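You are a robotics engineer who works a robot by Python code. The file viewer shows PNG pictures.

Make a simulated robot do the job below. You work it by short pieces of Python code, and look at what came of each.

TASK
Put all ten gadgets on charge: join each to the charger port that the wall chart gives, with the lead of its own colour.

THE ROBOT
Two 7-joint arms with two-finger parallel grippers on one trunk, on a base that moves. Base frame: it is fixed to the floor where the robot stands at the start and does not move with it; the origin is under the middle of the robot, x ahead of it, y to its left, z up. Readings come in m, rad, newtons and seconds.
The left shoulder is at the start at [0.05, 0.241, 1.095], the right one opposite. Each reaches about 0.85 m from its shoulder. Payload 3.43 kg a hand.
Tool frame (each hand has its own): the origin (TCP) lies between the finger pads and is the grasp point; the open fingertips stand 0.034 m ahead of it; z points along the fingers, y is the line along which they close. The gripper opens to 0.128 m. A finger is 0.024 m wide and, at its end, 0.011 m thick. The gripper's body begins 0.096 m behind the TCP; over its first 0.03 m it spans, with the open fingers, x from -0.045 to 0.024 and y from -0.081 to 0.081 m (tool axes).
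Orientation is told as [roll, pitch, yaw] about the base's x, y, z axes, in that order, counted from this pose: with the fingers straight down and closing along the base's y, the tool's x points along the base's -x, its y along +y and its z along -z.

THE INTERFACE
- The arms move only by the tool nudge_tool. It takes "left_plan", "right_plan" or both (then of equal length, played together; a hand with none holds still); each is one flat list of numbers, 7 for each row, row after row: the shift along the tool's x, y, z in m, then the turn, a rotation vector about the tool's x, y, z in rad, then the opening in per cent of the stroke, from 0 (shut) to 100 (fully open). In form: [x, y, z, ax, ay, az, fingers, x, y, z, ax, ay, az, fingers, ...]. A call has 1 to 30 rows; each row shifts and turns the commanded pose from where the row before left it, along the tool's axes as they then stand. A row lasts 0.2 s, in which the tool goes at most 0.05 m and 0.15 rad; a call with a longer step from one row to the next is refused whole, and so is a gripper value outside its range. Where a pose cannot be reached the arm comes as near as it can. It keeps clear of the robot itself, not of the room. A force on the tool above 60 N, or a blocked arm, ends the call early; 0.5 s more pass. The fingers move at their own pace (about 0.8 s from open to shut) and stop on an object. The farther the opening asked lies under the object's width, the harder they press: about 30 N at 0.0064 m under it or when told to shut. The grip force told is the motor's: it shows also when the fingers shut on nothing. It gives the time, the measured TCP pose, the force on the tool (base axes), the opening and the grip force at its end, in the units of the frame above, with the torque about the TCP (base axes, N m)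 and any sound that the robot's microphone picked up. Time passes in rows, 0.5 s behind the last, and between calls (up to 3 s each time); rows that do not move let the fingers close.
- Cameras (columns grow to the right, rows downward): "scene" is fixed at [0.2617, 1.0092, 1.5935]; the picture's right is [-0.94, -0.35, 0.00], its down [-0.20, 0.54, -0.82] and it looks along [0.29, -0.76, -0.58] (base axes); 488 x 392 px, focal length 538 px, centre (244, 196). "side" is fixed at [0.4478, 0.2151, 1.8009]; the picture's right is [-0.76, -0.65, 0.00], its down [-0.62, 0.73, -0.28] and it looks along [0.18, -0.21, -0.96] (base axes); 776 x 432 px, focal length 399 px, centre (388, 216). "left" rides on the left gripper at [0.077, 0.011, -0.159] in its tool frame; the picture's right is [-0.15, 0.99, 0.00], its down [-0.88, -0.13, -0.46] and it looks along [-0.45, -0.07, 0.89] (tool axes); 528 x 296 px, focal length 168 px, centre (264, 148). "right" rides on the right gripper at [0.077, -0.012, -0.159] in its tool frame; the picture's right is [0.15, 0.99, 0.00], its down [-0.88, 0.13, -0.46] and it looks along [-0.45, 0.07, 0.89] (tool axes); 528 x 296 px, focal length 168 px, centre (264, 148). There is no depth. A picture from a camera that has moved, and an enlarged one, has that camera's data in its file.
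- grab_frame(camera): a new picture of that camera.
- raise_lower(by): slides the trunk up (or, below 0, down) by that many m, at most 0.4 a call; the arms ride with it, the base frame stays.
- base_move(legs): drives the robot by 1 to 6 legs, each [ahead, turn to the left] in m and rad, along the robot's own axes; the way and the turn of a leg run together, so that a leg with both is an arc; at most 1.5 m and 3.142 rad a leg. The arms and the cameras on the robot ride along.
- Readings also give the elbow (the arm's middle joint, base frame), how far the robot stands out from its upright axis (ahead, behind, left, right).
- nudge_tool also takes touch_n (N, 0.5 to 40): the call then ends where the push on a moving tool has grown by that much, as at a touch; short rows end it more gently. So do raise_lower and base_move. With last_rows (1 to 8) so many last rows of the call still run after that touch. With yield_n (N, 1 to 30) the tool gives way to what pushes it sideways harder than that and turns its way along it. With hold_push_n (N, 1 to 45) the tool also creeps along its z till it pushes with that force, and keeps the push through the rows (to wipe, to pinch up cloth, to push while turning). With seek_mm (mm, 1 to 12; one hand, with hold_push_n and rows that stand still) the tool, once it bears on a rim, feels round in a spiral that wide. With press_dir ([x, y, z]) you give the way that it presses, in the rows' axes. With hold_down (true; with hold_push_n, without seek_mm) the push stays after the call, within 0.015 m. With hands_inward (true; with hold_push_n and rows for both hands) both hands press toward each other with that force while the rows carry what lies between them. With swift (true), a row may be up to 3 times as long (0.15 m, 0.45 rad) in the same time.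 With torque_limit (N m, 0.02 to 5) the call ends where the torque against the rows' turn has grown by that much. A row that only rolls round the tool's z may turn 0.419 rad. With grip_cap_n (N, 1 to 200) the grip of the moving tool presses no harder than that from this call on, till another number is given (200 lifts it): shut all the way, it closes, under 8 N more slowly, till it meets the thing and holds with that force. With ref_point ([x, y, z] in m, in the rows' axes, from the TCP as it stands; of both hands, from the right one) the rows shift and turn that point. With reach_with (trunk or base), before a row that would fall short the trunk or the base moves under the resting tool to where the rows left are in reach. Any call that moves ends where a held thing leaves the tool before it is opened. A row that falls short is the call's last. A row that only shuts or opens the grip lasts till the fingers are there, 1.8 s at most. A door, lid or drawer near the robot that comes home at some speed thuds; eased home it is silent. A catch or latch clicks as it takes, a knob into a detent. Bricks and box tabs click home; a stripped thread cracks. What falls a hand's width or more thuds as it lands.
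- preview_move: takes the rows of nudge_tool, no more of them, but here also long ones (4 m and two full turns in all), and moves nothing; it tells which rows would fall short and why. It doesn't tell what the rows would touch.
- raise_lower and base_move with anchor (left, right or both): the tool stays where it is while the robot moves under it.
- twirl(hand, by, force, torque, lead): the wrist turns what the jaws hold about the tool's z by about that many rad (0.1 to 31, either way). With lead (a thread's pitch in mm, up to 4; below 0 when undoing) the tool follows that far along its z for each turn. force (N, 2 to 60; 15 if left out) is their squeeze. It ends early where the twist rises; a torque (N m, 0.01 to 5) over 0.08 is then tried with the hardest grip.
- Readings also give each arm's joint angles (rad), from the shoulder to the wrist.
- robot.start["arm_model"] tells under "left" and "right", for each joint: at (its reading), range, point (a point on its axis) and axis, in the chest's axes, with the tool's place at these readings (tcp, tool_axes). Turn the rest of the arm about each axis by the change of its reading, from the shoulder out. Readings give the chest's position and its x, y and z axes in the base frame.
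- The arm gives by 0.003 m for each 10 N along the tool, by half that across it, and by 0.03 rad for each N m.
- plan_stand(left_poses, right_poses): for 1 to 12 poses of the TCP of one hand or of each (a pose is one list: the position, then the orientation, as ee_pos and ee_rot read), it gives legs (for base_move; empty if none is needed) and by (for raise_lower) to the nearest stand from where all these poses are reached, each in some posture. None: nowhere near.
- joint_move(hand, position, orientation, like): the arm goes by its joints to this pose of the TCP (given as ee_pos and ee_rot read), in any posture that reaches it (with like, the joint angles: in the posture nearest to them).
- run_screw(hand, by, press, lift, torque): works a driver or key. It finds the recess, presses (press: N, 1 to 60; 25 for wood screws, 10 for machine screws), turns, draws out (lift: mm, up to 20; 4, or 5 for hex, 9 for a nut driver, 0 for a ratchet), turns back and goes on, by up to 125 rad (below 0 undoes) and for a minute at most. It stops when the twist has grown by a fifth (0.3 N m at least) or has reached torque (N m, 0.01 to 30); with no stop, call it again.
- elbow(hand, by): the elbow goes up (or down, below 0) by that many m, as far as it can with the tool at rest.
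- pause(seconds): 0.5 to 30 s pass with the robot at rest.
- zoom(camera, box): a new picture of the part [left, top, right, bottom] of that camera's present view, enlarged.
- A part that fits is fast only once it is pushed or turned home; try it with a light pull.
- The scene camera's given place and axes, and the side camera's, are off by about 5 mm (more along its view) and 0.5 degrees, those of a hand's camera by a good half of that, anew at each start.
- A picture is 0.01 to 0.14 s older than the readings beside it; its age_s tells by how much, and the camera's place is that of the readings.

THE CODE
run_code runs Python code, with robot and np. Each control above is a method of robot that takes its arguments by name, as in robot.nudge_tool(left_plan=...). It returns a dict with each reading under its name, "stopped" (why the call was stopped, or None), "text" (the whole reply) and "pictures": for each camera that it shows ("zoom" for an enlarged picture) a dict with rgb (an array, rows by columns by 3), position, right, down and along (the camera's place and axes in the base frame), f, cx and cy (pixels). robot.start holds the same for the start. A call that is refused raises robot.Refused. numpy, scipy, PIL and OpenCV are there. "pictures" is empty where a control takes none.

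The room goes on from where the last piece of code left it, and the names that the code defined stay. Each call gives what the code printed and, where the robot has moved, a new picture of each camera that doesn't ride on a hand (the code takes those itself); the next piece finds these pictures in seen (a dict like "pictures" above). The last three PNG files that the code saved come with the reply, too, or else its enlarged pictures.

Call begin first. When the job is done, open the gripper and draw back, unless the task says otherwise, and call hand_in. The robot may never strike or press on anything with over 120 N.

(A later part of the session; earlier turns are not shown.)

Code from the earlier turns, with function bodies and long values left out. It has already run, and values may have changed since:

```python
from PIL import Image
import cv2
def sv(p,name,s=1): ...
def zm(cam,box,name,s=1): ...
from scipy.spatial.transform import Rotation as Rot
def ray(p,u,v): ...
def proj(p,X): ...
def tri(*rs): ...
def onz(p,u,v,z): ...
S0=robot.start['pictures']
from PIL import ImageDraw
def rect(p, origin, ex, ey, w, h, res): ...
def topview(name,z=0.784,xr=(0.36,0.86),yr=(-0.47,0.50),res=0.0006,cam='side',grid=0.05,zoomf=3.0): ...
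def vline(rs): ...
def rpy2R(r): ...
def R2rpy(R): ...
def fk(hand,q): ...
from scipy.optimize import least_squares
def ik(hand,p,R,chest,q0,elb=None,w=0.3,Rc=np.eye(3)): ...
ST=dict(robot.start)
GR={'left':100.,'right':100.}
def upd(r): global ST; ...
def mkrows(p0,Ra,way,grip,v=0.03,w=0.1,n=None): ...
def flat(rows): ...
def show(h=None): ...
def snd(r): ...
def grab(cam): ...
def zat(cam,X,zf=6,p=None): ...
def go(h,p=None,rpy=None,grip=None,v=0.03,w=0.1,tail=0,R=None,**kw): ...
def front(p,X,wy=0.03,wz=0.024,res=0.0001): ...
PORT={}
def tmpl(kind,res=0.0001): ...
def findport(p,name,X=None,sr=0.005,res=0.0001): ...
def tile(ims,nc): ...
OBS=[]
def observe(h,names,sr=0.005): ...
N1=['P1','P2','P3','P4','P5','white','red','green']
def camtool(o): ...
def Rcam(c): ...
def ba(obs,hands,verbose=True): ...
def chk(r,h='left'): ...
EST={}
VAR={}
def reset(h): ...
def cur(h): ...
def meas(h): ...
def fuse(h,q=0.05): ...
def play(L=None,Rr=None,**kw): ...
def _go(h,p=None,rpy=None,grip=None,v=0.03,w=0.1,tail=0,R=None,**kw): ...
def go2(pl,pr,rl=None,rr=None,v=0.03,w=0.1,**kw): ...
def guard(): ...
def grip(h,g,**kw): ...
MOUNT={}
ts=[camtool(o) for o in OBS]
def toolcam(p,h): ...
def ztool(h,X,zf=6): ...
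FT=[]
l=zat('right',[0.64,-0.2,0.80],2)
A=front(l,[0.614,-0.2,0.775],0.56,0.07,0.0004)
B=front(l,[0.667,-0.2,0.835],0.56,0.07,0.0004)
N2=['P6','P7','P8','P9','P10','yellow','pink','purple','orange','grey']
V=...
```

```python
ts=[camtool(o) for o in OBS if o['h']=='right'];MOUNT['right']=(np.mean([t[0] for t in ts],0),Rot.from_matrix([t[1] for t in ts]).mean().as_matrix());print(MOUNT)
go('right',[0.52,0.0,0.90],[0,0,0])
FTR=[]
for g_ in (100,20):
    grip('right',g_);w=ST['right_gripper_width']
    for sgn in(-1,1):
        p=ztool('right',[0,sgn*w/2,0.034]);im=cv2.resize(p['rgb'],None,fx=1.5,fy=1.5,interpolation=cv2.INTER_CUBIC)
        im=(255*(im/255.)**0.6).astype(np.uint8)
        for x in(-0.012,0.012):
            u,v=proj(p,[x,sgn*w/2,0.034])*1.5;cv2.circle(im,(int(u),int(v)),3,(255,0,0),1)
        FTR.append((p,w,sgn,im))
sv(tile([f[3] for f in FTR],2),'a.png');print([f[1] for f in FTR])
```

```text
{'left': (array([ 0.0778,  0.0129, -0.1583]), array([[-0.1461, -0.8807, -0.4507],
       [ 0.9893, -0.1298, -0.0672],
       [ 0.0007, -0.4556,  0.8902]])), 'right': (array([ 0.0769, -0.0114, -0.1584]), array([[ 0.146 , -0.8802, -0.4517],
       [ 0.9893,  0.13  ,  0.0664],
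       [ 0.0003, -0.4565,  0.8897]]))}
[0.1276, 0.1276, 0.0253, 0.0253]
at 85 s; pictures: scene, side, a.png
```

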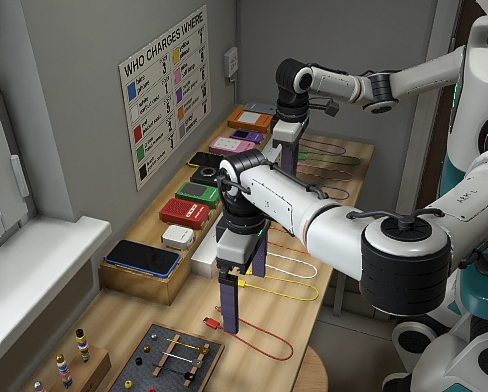

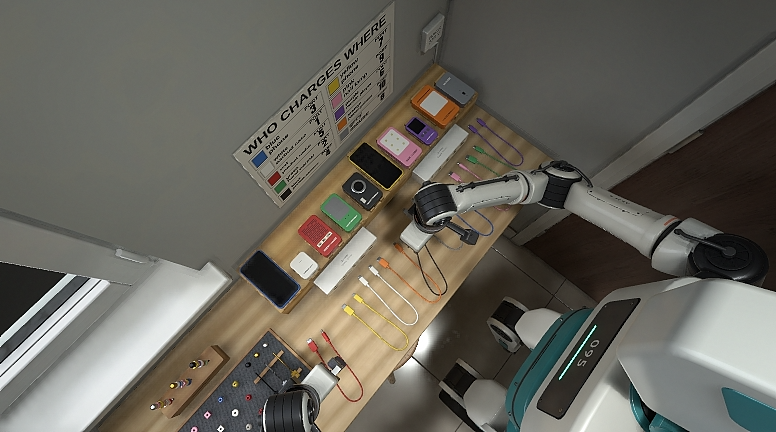

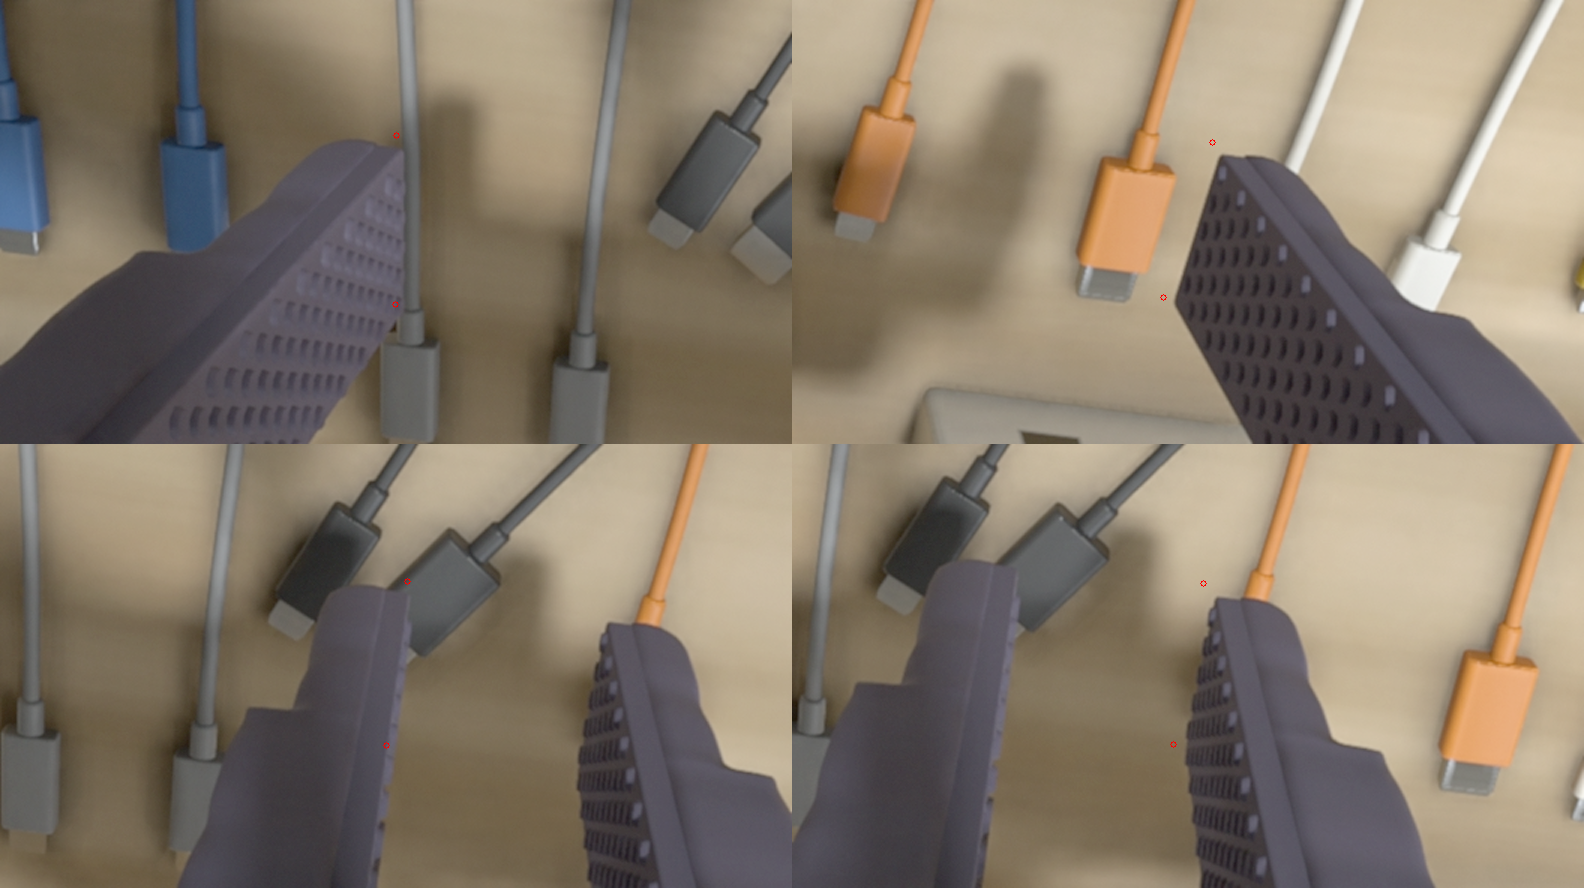

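```python
FP=[]
def addfp(h,p,w,sy,sx,u,v):
    d=np.array([(u/1.5-p['cx'])/p['f'],(v/1.5-p['cy'])/p['f'],1]);FP.append((h,w,sy,sx,d/np.linalg.norm(d)))
for i,sy,sx,u,v in [(0,-1,1,395,146),(0,-1,-1,439,292),(1,1,1,416,138),(1,1,-1,416,293),(2,-1,1,398,145),(2,1,1,597,115)]: addfp('left',FT[i][0],FT[i][1],sy,sx,u,v)
for i,sy,sx,u,v in [(0,-1,1,402,151),(0,-1,-1,403,308),(1,1,1,429,155),(1,1,-1,383,302),(2,-1,1,408,148),(2,1,1,609,179)]: addfp('right',FTR[i][0],FTR[i][1],sy,sx,u,v)
def ba2(obs):
    hands=['left','right'];names=sorted({o['n'] for o in obs});ni={n:i for i,n in enumerate(names)}
    views={};D=[]
    for o in obs:
        key=(o['h'],tuple(np.round(o['cam']['position'],5)))
        if key not in views: views[key]=(len(views),o)
        Rc=Rcam(o['cam']);d=Rc.T@(o['Y']-o['cam']['position']);D.append((views[key][0],hands.index(o['h']),ni[o['n']],d/np.linalg.norm(d)))
    VL=[v[1] for v in views.values()];nv=len(VL);vi=np.array([d[0] for d in D]);hi=np.array([d[1] for d in D]);pi=np.array([d[2] for d in D]);dd=np.array([d[3] for d in D])
    vh=np.array([hands.index(o['h']) for o in VL])
    p1=np.array([o['tcp'][0] for o in VL]);R1=np.array([o['tcp'][1] for o in VL])
    R2=np.array([Rcam(o['cam'])@MOUNT[o['h']][1].T for o in VL]);p2=np.array([o['cam']['position']-R2[i]@MOUNT[o['h']][0] for i,o in enumerate(VL)])
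    def unpack(x):
        mt=np.array([MOUNT[h][0]+x[6*k:6*k+3] for k,h in enumerate(hands)]);mR=np.array([Rot.from_rotvec(x[6*k+3:6*k+6]).as_matrix()@MOUNT[h][1] for k,h in enumerate(hands)])
        v=x[14:14+6*nv].reshape(nv,6);P=x[14+6*nv:].reshape(-1,3)
        return mt,mR,v,P
    def res(x,full=False):
        mt,mR,v,P=unpack(x);pv=p2+v[:,:3];Rv=Rot.from_rotvec(v[:,3:]).as_matrix()@R2
        o=pv[vi]+np.einsum('nij,nj->ni',Rv[vi],mt[hi]);dw=np.einsum('nij,nj->ni',Rv[vi]@mR[hi],dd)
        e1=np.cross(P[pi]-o,dw)/0.00012
        e2=[v[:,:3]/0.0008,v[:,3:]/0.002,(pv-p1)/0.0008,Rot.from_matrix(Rv@R1.transpose(0,2,1)).as_rotvec()/0.003]
        e3=np.array([np.cross(np.array([sx*x[12],sy*(w/2+x[13]),0.034])-mt[hands.index(h)],mR[hands.index(h)]@d)/0.0003 for h,w,sy,sx,d in FP])
        pri=[x[0:3]/0.003,x[3:6]/0.006,x[6:9]/0.003,x[9:12]/0.006,(P[:,0]-np.array([PORT[n][0] for n in names]))/0.005]
        if full:return e1,e2,e3
        return np.concatenate([e1.ravel()]+[e.ravel() for e in e2]+[e3.ravel()]+pri)
    x0=np.concatenate([np.zeros(12),[0.0115,0.0007],np.zeros(6*nv)]+[PORT[n] for n in names])
    s=least_squares(res,x0,loss='soft_l1',f_scale=2,x_scale=0.001)
    e1,e2,e3=res(s.x,True);mt,mR,v,P=unpack(s.x)
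    print('rms',np.sqrt((e1**2).sum(1).mean())*0.12,[e.std().round(2) for e in e2],e3.std(),'x',s.x[:14])
    for n in names:print(n,P[ni[n]],(pi==ni[n]).sum())
    return {h:(mt[k],mR[k]) for k,h in enumerate(hands)},{n:P[ni[n]] for n in names}
TM,PP=ba2([o for o in OBS if o['s']>0.52])
```

```text
rms 0.02961856636483621 [np.float64(0.62), np.float64(0.31), np.float64(0.71), np.float64(0.43)] 0.4814932630852832 x [ 0.0019 -0.0016 -0.004   0.0041 -0.0008  0.0014  0.0017 -0.0009 -0.0022  0.0013  0.0011  0.0025  0.0114  0.0011]
P1 [0.6154 0.221  0.7699] 7
P10 [ 0.6141 -0.3044  0.7717] 3
P2 [0.6152 0.1869 0.7701] 7
P3 [0.6152 0.1529 0.7702] 9
P4 [0.6151 0.1188 0.7702] 8
P5 [0.615  0.0848 0.7703] 9
P6 [ 0.614  -0.169   0.7717] 5
P7 [ 0.614  -0.2029  0.7717] 5
P8 [ 0.6141 -0.2367  0.7716] 3
P9 [ 0.614  -0.2705  0.7718] 3
black [ 0.6694 -0.0033  0.8312] 3
blue [0.667  0.309  0.8257] 1
green [0.6691 0.0748 0.8323] 7
grey [ 0.6679 -0.3921  0.8314] 2
orange [ 0.6676 -0.3141  0.8331] 2
pink [ 0.6679 -0.159   0.8313] 2
purple [ 0.668  -0.2366  0.8263] 3
red [0.6692 0.1529 0.8332] 4
white [0.6694 0.231  0.8311] 6
yellow [ 0.6679 -0.0813  0.8252] 4
at 85 s; pictures: none, as the robot has not moved
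```

```python
for n in PP: PORT[n]=PP[n].copy()
PORT['blue']=np.array([0.6693,0.3092,0.8248])
BASE=dict(rgb=np.zeros((296,528,3),np.uint8),f=168.3,cx=264.,cy=148.)
def camt(p,h):
    t,R=TM[h];q=dict(p);q['position']=t;q['right'],q['down'],q['along']=R.T;return q
def camw(p,h,pose=None):
    t,R=TM[h];P,Q=pose or cur(h);q=dict(p);q['position']=P+Q@t;q['right'],q['down'],q['along']=(Q@R).T;return q
def zw(h,X,zf=6): return camw(zat(h,X,zf,camw(BASE,h)),h)
def zt(h,X,zf=6): return camt(zat(h,X,zf,camt(BASE,h)),h)
# look at the right hand from the left hand
go('left',[0.46,0.30,1.0],[0,0,0],grip=20)
go('right',[0.56,-0.10,0.92],[0,0,0],grip=15)
g=camw(grab('left'),'left');pr,Rr_=cur('right')
z1=zw('left',pr+[0,0,0.08],3);sv(np.rot90(z1['rgb'],2),'a.png',2)
sv(zat('side',pr+[0,0,0.1],4,S0['side']),'b.png',1.5)
sv(zat('scene',pr+[0,0,0.1],3,S0['scene']),'c.png',2)
```

```text
at 88 s; pictures: scene, side, a.png, b.png, c.png
```

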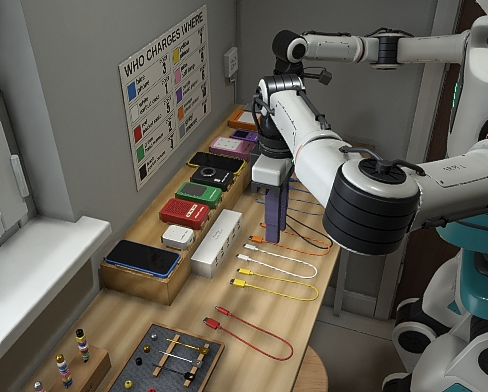

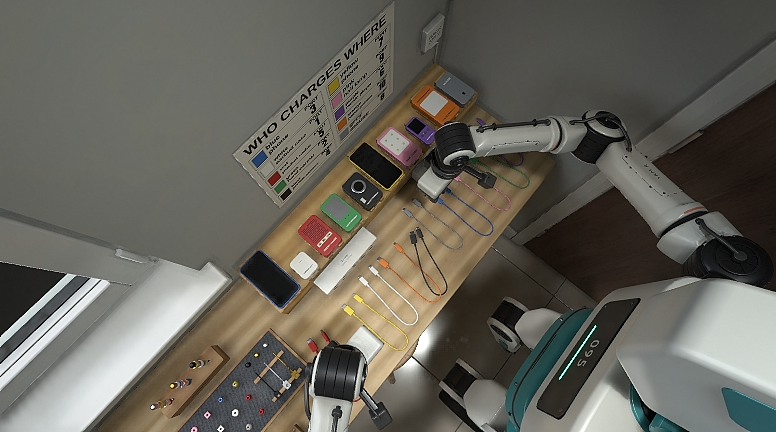

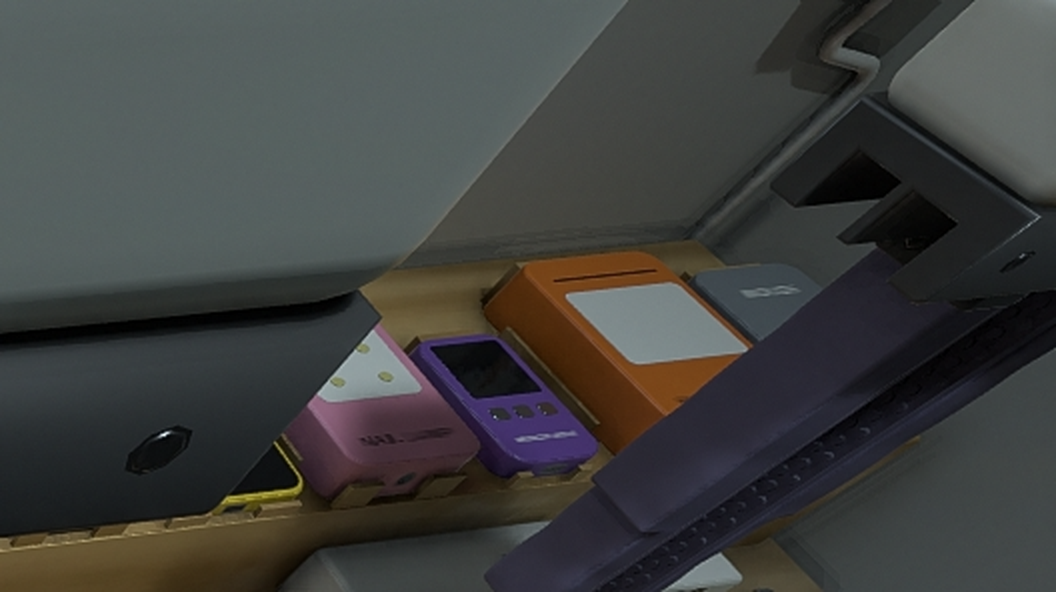

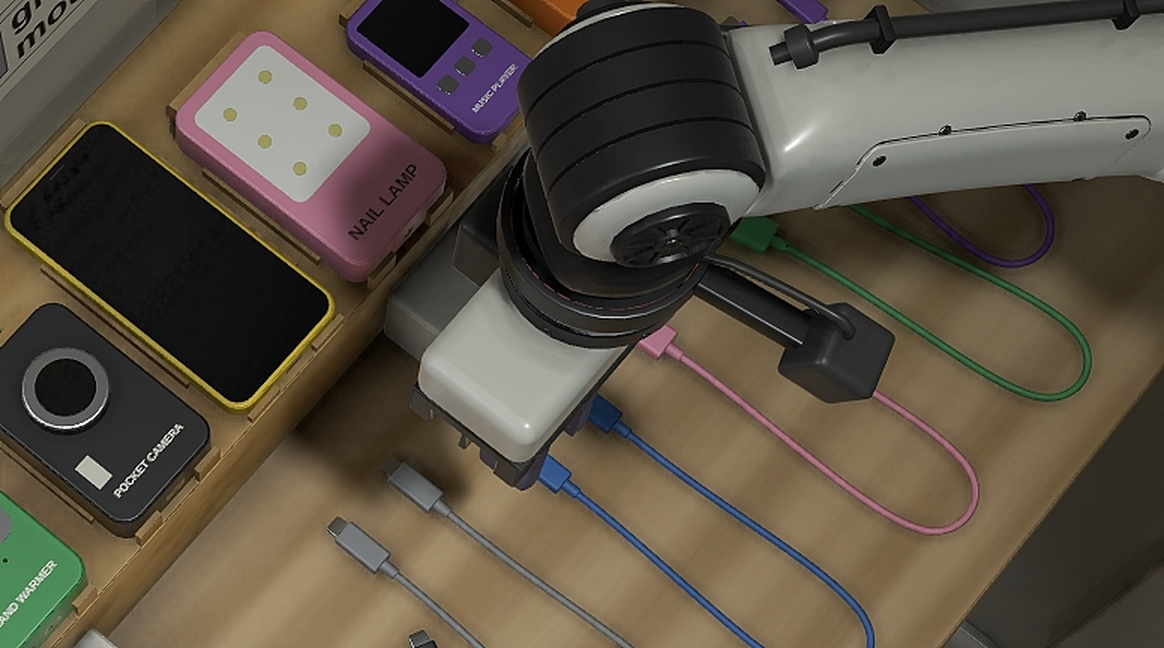

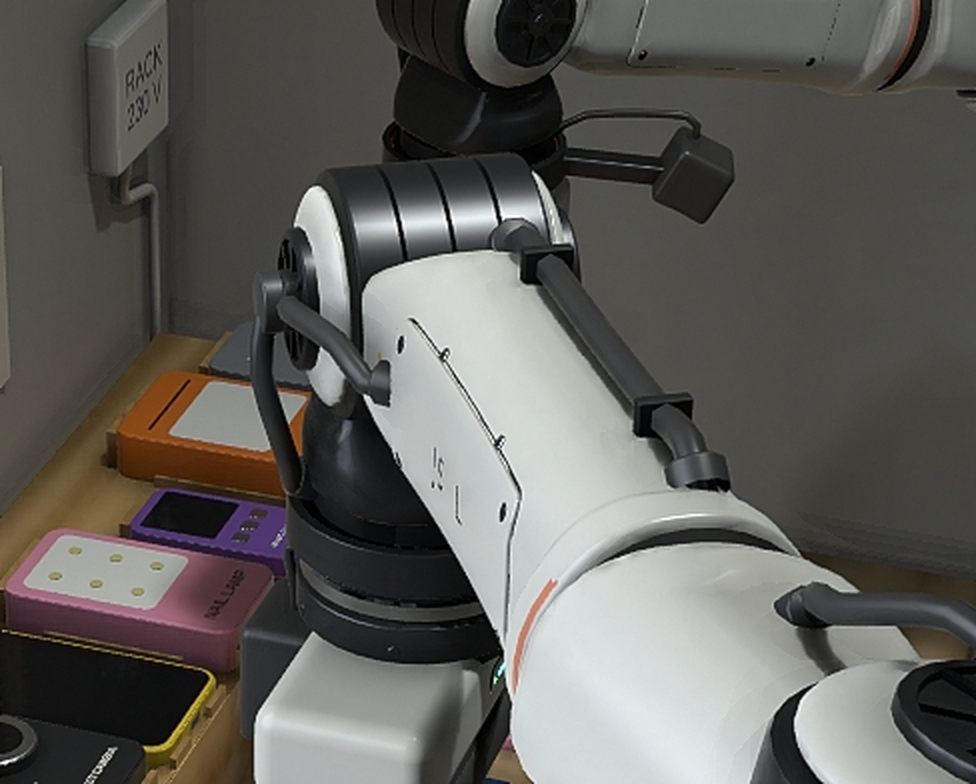

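```python
c=camt(BASE,'left')
for u,v in [(222,470),(848,412),(842,372),(232,485),(848,424),(1010,590),(140,590)]:
    o,d=ray(c,u/2,v/2);print((u,v),o+d*(0.024-o[0])/d[0],o+d*(0.018-o[0])/d[0])
def touchdown(h,dz=0.02,n=3):
    p,R=cur(h);k=int(dz/0.001)
    rows=[list(R.T@np.array([0,0,-0.001]))+[0,0,0,GR[h]]]*k
    r=play(**{'L' if h=='left' else 'Rr':rows},touch_n=n);snd(r);show(h);return r
go('left',[0.52,0.29,0.80],[0,0,0],grip=15)
r=touchdown('left',0.025)
go('left',[0.52,0.29,0.86],[0,0,0])
go('right',[0.50,-0.11,0.80],[0,0,0],grip=5)
r=touchdown('right',0.025)
go('right',[0.52,-0.11,0.88],[0,0,0])
```

```text
(222, 470) [ 0.024  -0.0635 -0.1155] [ 0.018  -0.0715 -0.1105]
(848, 412) [ 0.024   0.0625 -0.1165] [ 0.018   0.068  -0.1115]
(842, 372) [ 0.024   0.0693 -0.1064] [ 0.018   0.0756 -0.1004]
(232, 485) [ 0.024  -0.0579 -0.1194] [ 0.018  -0.0653 -0.1148]
(848, 424) [ 0.024   0.0605 -0.119 ] [ 0.018   0.0658 -0.1144]
(1010, 590) [ 0.024   0.0591 -0.143 ] [ 0.018   0.0643 -0.1409]
(140, 590) [ 0.024  -0.0589 -0.1366] [ 0.018  -0.0665 -0.1338]
  > left joints allow a turn about the tool's z of: [3.84, -2.094]
  > stops so far: 1
  > stopped in row 19 (left hand): the force on the tool changed by as much as was asked; the commanded pose now lies on the row's line, as far along as the tool got
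left p [0.5206 0.2901 0.7848] r [ 0.005  0.002 -0.002] F [-0.7, -0.3, 0.9] T [-0.02, 0.03, 0.0] w 0.0193 gf 0.1 elb [0.3474 0.4948 1.1571] q [ 1.48  0.75 -1.98  1.65  1.45 -1.11  0.94]
  > right joints allow a turn about the tool's z of: [2.443, -4.014]
  > stops so far: 1
  > stopped in row 15 (right hand): the force on the tool changed by as much as was asked; the commanded pose now lies on the row's line, as far along as the tool got
right p [ 0.5007 -0.1101  0.7883] r [ 0.    -0.002  0.001] F [0.3, -0.5, 1.0] T [0.04, 0.01, -0.03] w 0.0065 gf 0.0 elb [ 0.3217 -0.3494  1.0309] q [ 0.91  0.62 -1.22  1.71  1.04 -1.58  0.99]
at 103 s; pictures: scene, side
```

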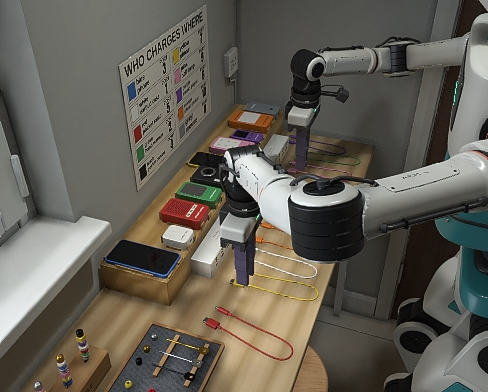

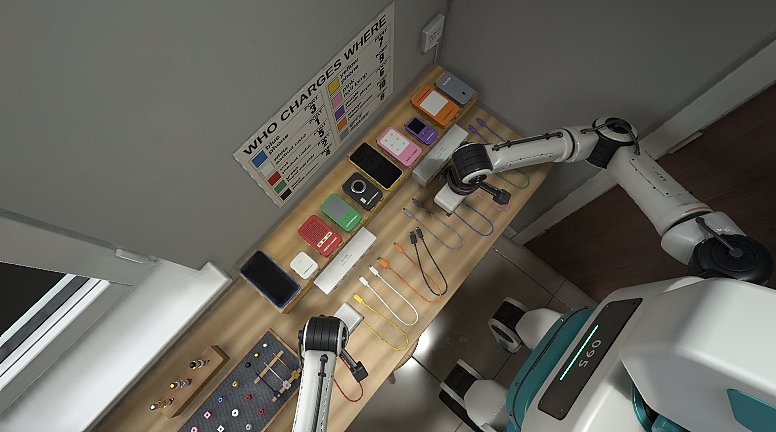

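```python
TZ={'left':0.7515,'right':0.7533}
def annot(out,xr,yr,res,grid):
    I=Image.fromarray(out);d=ImageDraw.Draw(I);h,w=out.shape[:2]
    for y in np.arange(np.ceil(yr[0]/grid)*grid,yr[1],grid):
        i=(yr[1]-y)/res;d.line([(i,0),(i,8)],fill=(255,255,0));d.text((i+2,6),'%.2f'%y,fill=(255,255,0))
        for x in np.arange(np.ceil(xr[0]/grid)*grid,xr[1],grid):
            j=(xr[1]-x)/res;d.line([(i-2,j),(i+2,j)],fill=(0,255,255));d.line([(i,j-2),(i,j+2)],fill=(0,255,255))
    for x in np.arange(np.ceil(xr[0]/grid)*grid,xr[1],grid):
        j=(xr[1]-x)/res;d.text((2,j-5),'%.2f'%x,fill=(255,255,0))
    return np.array(I)
def htop(h,xr,yr,z=0.757,res=0.0004,grid=0.02,zf=None):
    w=int((yr[1]-yr[0])/res);hh=int((xr[1]-xr[0])/res)
    c=camw(BASE,h);uv=proj(c,np.array([[x,y,z] for x in xr for y in yr]));lo=np.maximum(uv.min(0)-2,0);hi=np.minimum(uv.max(0)+2,[528,296])
    p=camw(robot.zoom(camera=h,box=[float(v) for v in(*lo,*hi)])['pictures']['zoom'],h)
    out=rect(p,[xr[1],yr[1],z],[0,-1,0],[-1,0,0],w,hh,res)[0]
    return annot(out,xr,yr,res,grid) if grid else out
go('right',[0.56,-0.18,0.95],[0,0,0])
go('left',[0.60,0.20,0.90],[0,0,0],grip=100)
A=htop('left',(0.42,0.66),(0.0,0.40),res=0.0004);sv(A,'a.png')
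go('left',[0.45,0.45,0.95],[0,0,0],grip=20)
T1=topview('b.png',z=0.757,xr=(0.42,0.66),yr=(0.0,0.40),res=0.0004,grid=0.02)
```

```text
at 110 s; pictures: scene, side, a.png, b.png
```

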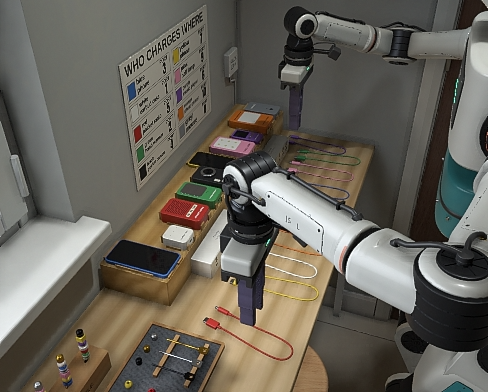

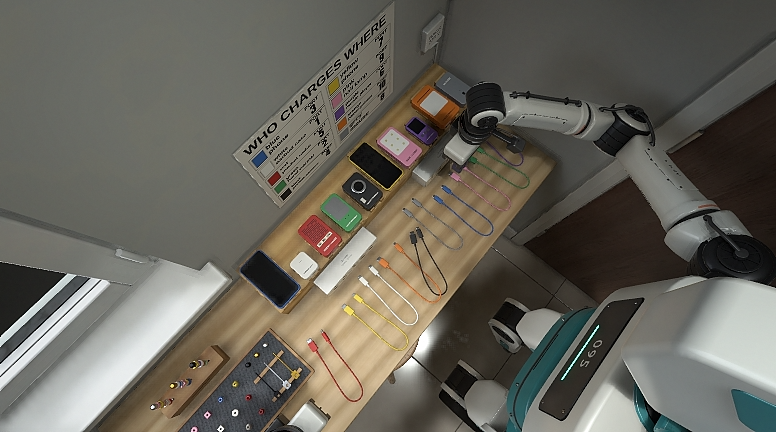

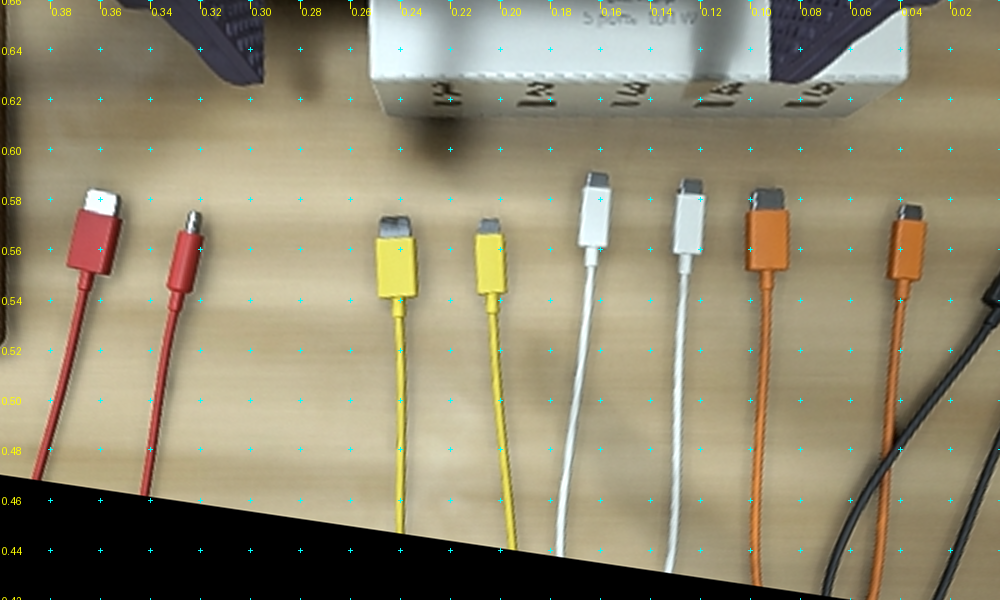

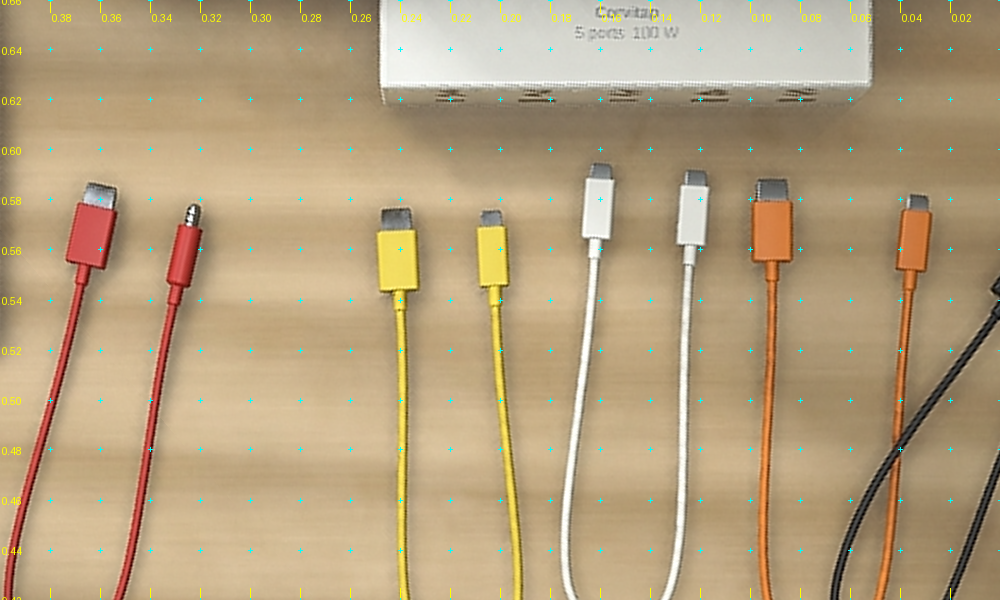

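```python
PL={'C':dict(L=0.023,W=0.0115,H=0.0062,sl=0.0068,sw=0.0083),'A':dict(L=0.024,W=0.016,H=0.008,sl=0.0095,sw=0.012),'B':dict(L=0.024,W=0.0095,H=0.0095,sl=0.009,sw=0.0055)}
def plugtmpl(kind,res):
    g=PL[kind];n=int(0.04/res);m=int(0.014/res)
    xx,yy=np.mgrid[n:-n-1:-1,m:-m-1:-1]*res   # rows: +x up, origin at the shoulder
    body=(xx<0)&(xx>-g['L'])&(abs(yy)<g['W']/2);shell=(xx>=0)&(xx<g['sl']+0.002)&(abs(yy)<g['sw']/2+0.0004)
    rel=(xx<=-g['L'])&(abs(yy)<0.0035);rear=(xx<=-g['L']+0.001)&(xx>-g['L']-0.003)
    ring=(xx<0.004)&(xx>-g['L']-0.006)&(abs(yy)<g['W']/2+0.0025)&~body&~shell&~rel&~rear
    T=body/body.sum()-ring/ring.sum()
    sh=(xx>=0)&(xx<0.003)&(abs(yy)<g['W']/2);fr=(xx<0)&(xx>-0.003)&(abs(yy)<g['W']/2)
    T=T+0.35*(fr/fr.sum()-sh/sh.sum())
    return T.astype(np.float32)
def chroma(im):
    f=np.log(cv2.GaussianBlur(im.astype(np.float32),(0,0),0.8)+12);return np.stack([f[...,0]-f[...,1],f[...,2]-f[...,1],0.25*f.mean(2)],-1)
def rz(a): return Rot.from_euler('z',a).as_matrix()
def findplug(h,x,y,yaw,kind,z=None,sr=0.008,ar=0.3,res=0.0002):
    # x,y: guess of the body's middle. returns shoulder xy, yaw, picture
    g=PL[kind];z=z or TZ[h]+(g['H'] if kind!='B' else g['H']*0.6)
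    p=zw(h,[x,y,z],3.5);N=int(0.10/res)
    def view(c,a): 
        ex=rz(a)@[1,0,0];ey=rz(a)@[0,1,0]
        return rect(p,np.array([c[0],c[1],z])+(ex+ey)*N/2*res,-ey,-ex,N,N,res)[0]
    im=view((x,y),yaw);C=chroma(im);c0=np.median(C[N//2-20:N//2+20,N//2-8:N//2+8].reshape(-1,3),0);tb=np.median(C.reshape(-1,3),0);T=plugtmpl(kind,res)
    def sc(a):
        C=chroma(view((x,y),a));d1=np.linalg.norm(C-c0,axis=2);d0=np.linalg.norm((C-tb)*[1,1,0.5],axis=2)
        M=np.clip((d0/(d0+d1+1e-6)-0.25)*2,0,1).astype(np.float32);S=cv2.filter2D(M,-1,T)
        k=int(sr/res);j0=int(N/2-g['L']/2/res);i0=N//2;sub=S[j0-k:j0+k+1,i0-k:i0+k+1];j,i=np.unravel_index(sub.argmax(),sub.shape)
        c=np.array([x,y,0])+rz(a)@[(N/2-(j+j0-k))*res,(N/2-(i+i0-k))*res,0]
        return sub.max(),a,c[:2]
    b=max((sc(a) for a in yaw+np.arange(-ar,ar+0.01,0.05)),key=lambda t:t[0])
    b=max((sc(a) for a in b[1]+np.arange(-0.04,0.041,0.01)),key=lambda t:t[0])
    s,a,c=b;v=view(c-(rz(a)@[0.01,0,0])[:2],a)
    j=N/2-0.01/res;cv2.rectangle(v,(int(N/2-g['W']/2/res),int(j)),(int(N/2+g['W']/2/res),int(j+g['L']/res)),(0,255,255),1)
    v=v[N//2-150:N//2+200,N//2-130:N//2+130].copy();cv2.putText(v,'%.2f yaw %.2f'%(s,a),(3,14),0,0.5,(255,255,0),1)
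    return c,a,s,v
go('left',[0.56,0.20,0.86],[0,0,0],grip=100)
V=[]
for x,y,a,k in [(0.553,0.242,0,'A'),(0.554,0.204,0,'C'),(0.573,0.162,0,'C'),(0.571,0.125,0,'C'),(0.564,0.094,0,'A'),(0.555,0.326,-0.15,'B')]:
    c,a,s,v=findplug('left',x,y,a,k);print(c,a,s);V.append(v)
sv(tile(V,6),'a.png')
```

```text
[0.564  0.2418] 0.04999999999999994 1.2534957
[0.5658 0.2045] 0.03999999999999994 1.2222481
[0.585  0.1614] -0.08000000000000002 1.1334318
[0.5822 0.124 ] -0.07000000000000003 1.0577406
[0.5752 0.0936] -0.020000000000000052 0.8958424
[0.567  0.3237] -0.22000000000000003 1.1563997
at 113 s; pictures: scene, side, a.png
```

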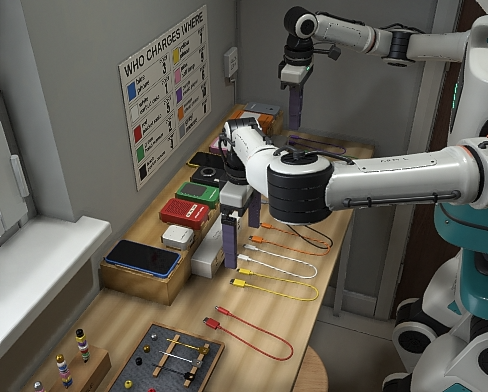

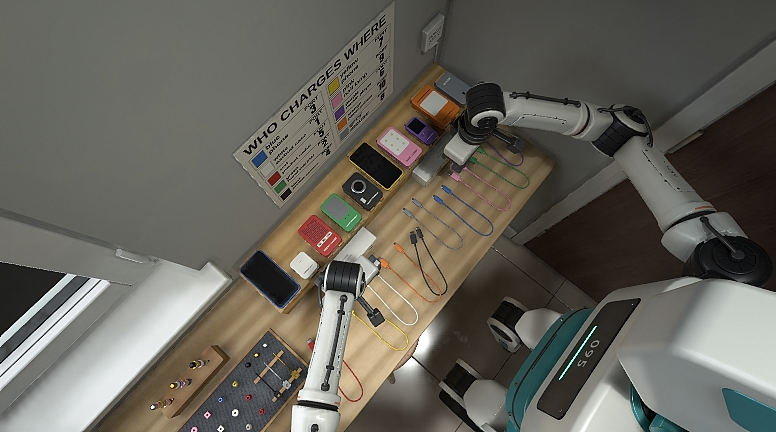

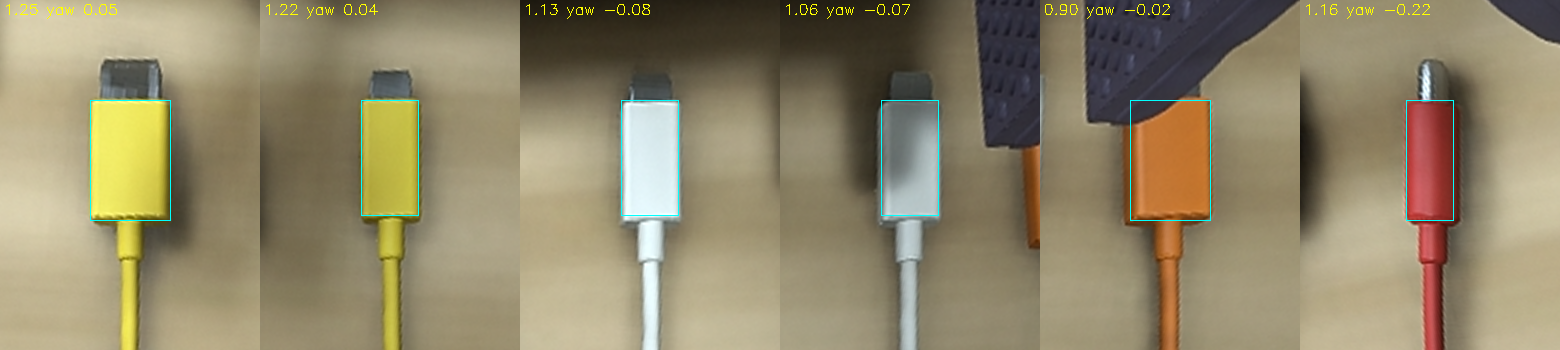

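```python
def pct(w): return float(np.clip(w/0.128*100,0,100))
def kwh(h,rows): return {'L' if h=='left' else 'Rr':rows}
def rel(h,d,n=1,tail=0,**kw):
    p,R=cur(h);rows=[list(R.T@np.array(d,float)/n)+[0,0,0,GR[h]]]*n+[[0]*6+[GR[h]]]*tail
    return play(**kwh(h,rows),**kw)
def hover(h,x,y,yaw,kind,hz=0.055,op=0.04,**kw):
    go(h,[x,y,TZ[h]+0.034+hz],[0,0,yaw],grip=pct(op),tail=1)
    c,a,s,v=findplug(h,x,y,yaw,kind,**kw);print('plug',c,round(a,3),round(s,2));return c,a,v
def grasp(h,c,a,kind,m=0.0055,extra=0.009,dy=0,lift=0.0):
    t=np.array([c[0],c[1],0])+rz(a)@[-(0.012+m),dy,0];zt_=TZ[h]+0.034
    go(h,[t[0],t[1],zt_+0.025],[0,0,a],grip=pct(PL[kind]['W']+extra),tail=2)
    go(h,[t[0],t[1],zt_+0.010],[0,0,a],v=0.015)
    p0,R0_=cur(h)
    r=rel(h,[0,0,-0.014],14,touch_n=2.5)
    zc=ST[h+'_ee_pos'][2]-zt_
    if not r['stopped'] or zc>0.003: print('odd touch',zc,r['stopped'])
    if zc>0.003: return False
    if r['stopped']:   # keep the good xy and orientation estimate
        EST[h]=(np.array([p0[0],p0[1],EST[h][0][2]]),R0_);VAR[h]=0.4
    rel(h,[0,0,0.0006+lift])
    grip(h,0);print('grasp: touch dz %.4f width %.4f force %s'%(zc,ST[h+'_gripper_width'],ST[h+'_grip_force']),ST[h+'_force'])
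    return True
def held(h,zf=6):
    p=zt(h,[-0.008,0,0.031],zf)
    return rect(p,[-0.05,0.03,0.0285],[0,-1,0],[1,0,0],400,560,0.00015)[0]
c,a,v=hover('left',0.553,0.242,0.05,'A')
grasp('left',c,a,'A')
h1=held('left')
rel('left',[0,0,0.04],4,tail=1);show('left')
h2=held('left')
sv(np.hstack([h1,h2]),'a.png')
sv(zat('scene',[0.5,0.23,0.81],3.5,S0['scene']),'b.png',2)
```

```text
plug [0.5634 0.2423] 0.05 1.28
grasp: touch dz -0.0014 width 0.0146 force 30.1 [0.1, 0.2, 0.2]
left p [0.5463 0.2408 0.8233] r [-0.002 -0.004  0.052] F [0.3, -0.2, -1.1] T [0.02, 0.02, -0.02] w 0.0146 gf 29.9 elb [0.37   0.4662 1.1516] q [ 1.47  0.65 -1.82  1.59  1.48 -1.26  1.03]
at 121 s; pictures: scene, side, a.png, b.png
```

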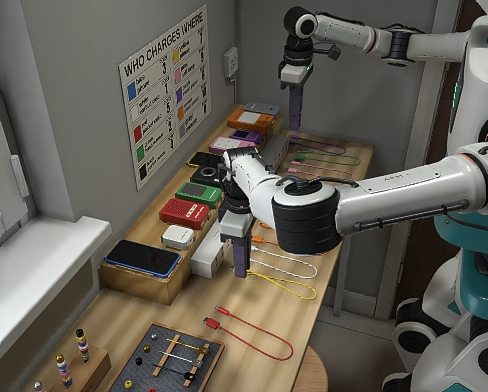

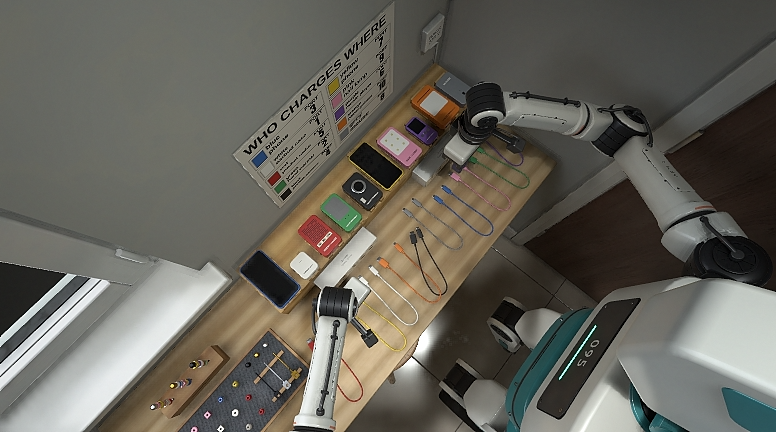

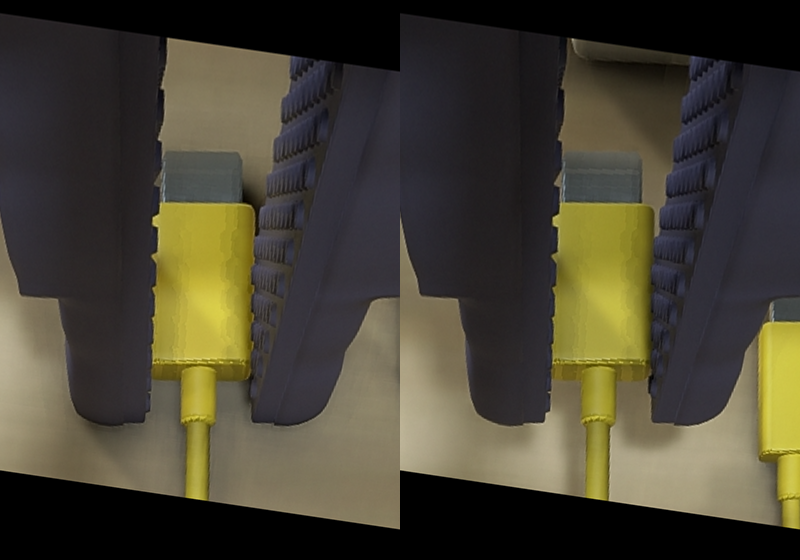

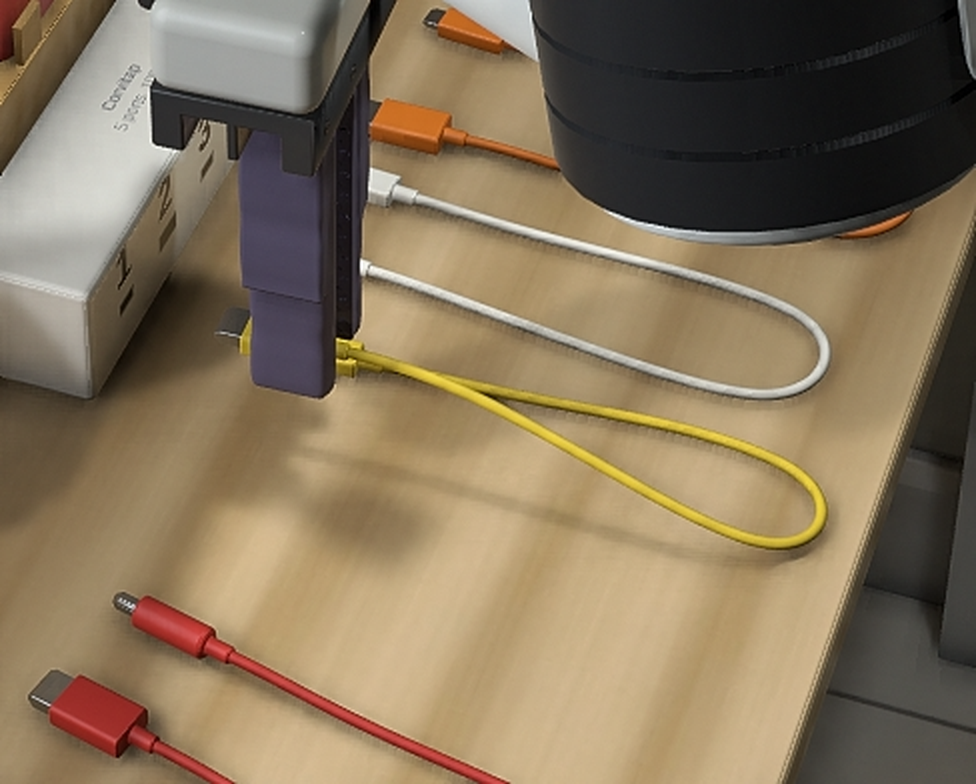

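```python
V=[]
for dz in (0.06,0.06,0.06,0.06):
    rel('left',[0,0,dz],5,tail=2)
    V.append(zat('scene',[0.5,0.23,0.87],2.2,S0['scene'])['rgb']);print(cur('left')[0],ST['left_force'])
sv(tile(V,2),'a.png',1.4)
```

```text
[0.5463 0.2414 0.8849] [0.2, 0.8, 0.3]
[0.5467 0.2411 0.945 ] [-0.7, -1.6, 0.0]
[0.5463 0.2407 1.005 ] [-0.1, -0.7, 0.2]
[0.5466 0.2408 1.0652] [-0.8, -0.7, 0.1]
at 128 s; pictures: scene, side, a.png
```

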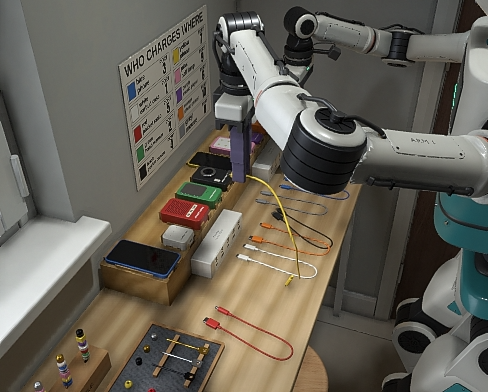

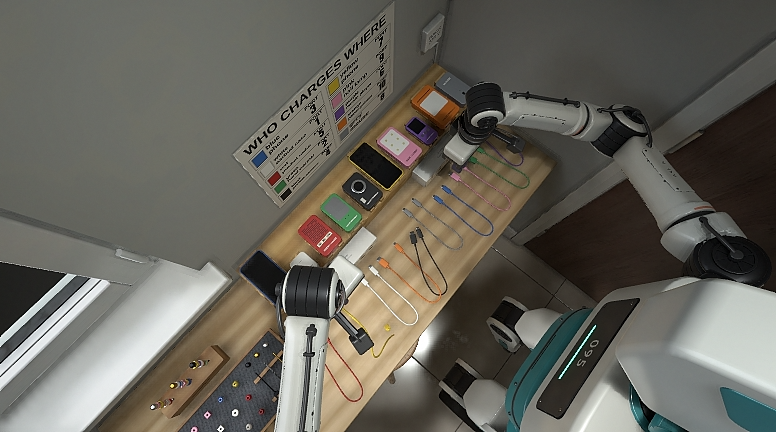

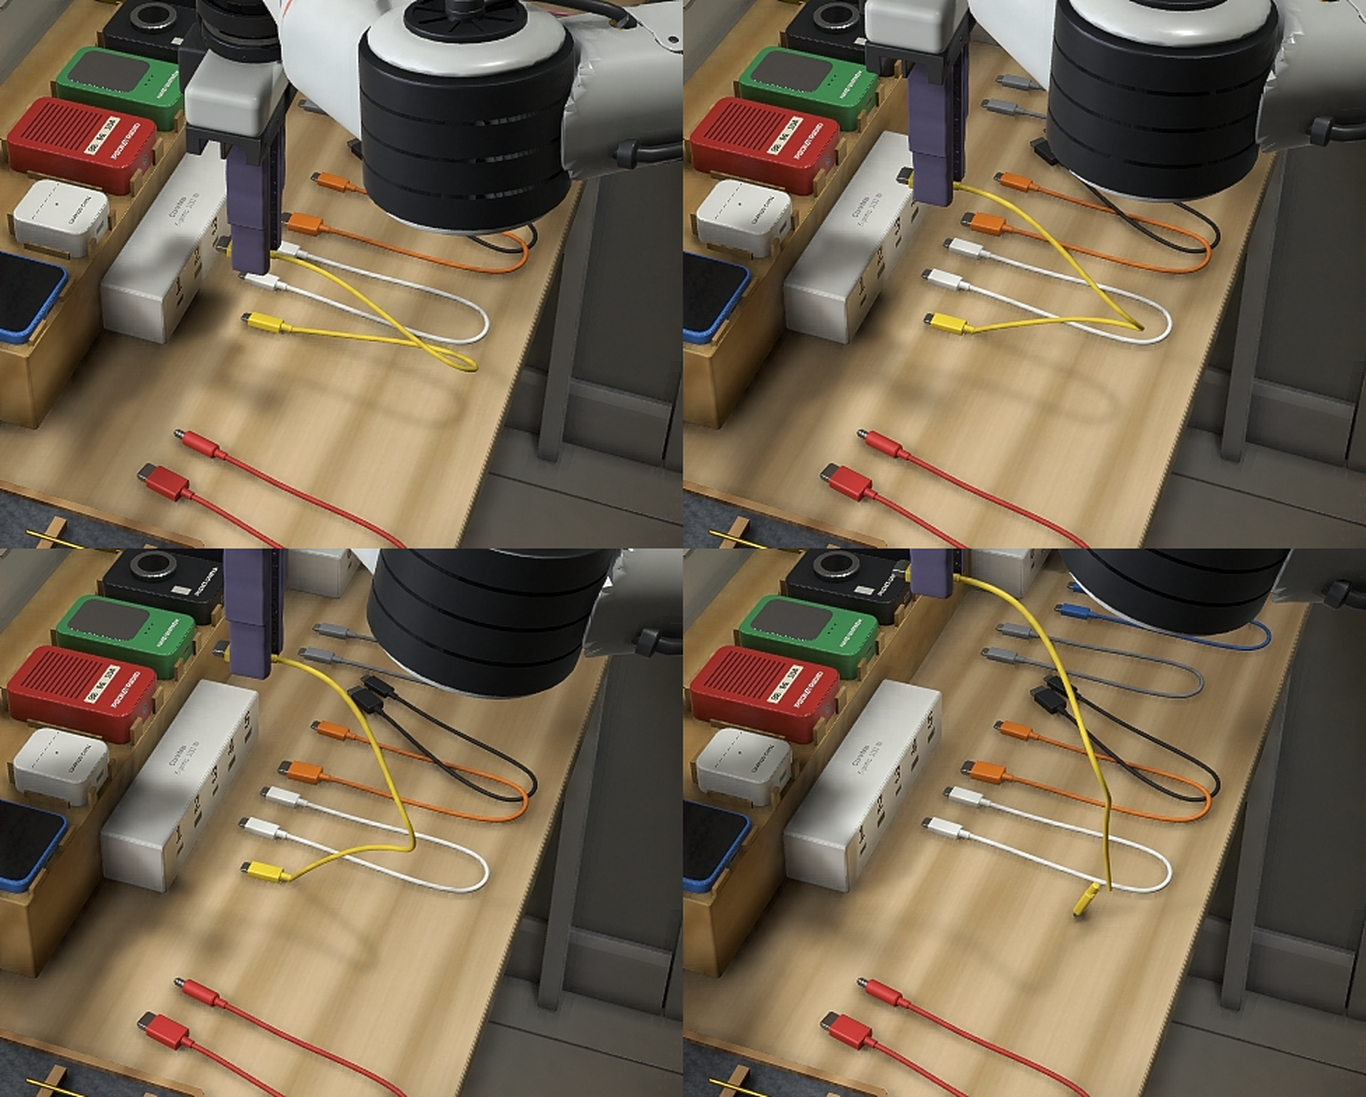

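```python
sv(robot.zoom(camera='scene',box=[255,240,336,305])['pictures']['zoom'],'a.png',2)
sv(robot.zoom(camera='side',box=[325,300,455,372])['pictures']['zoom'],'b.png',1.5)
sv(np.rot90(grab('left')['rgb'],2),'c.png',2)
```

```text
at 132 s; pictures: a.png, b.png, c.png
```

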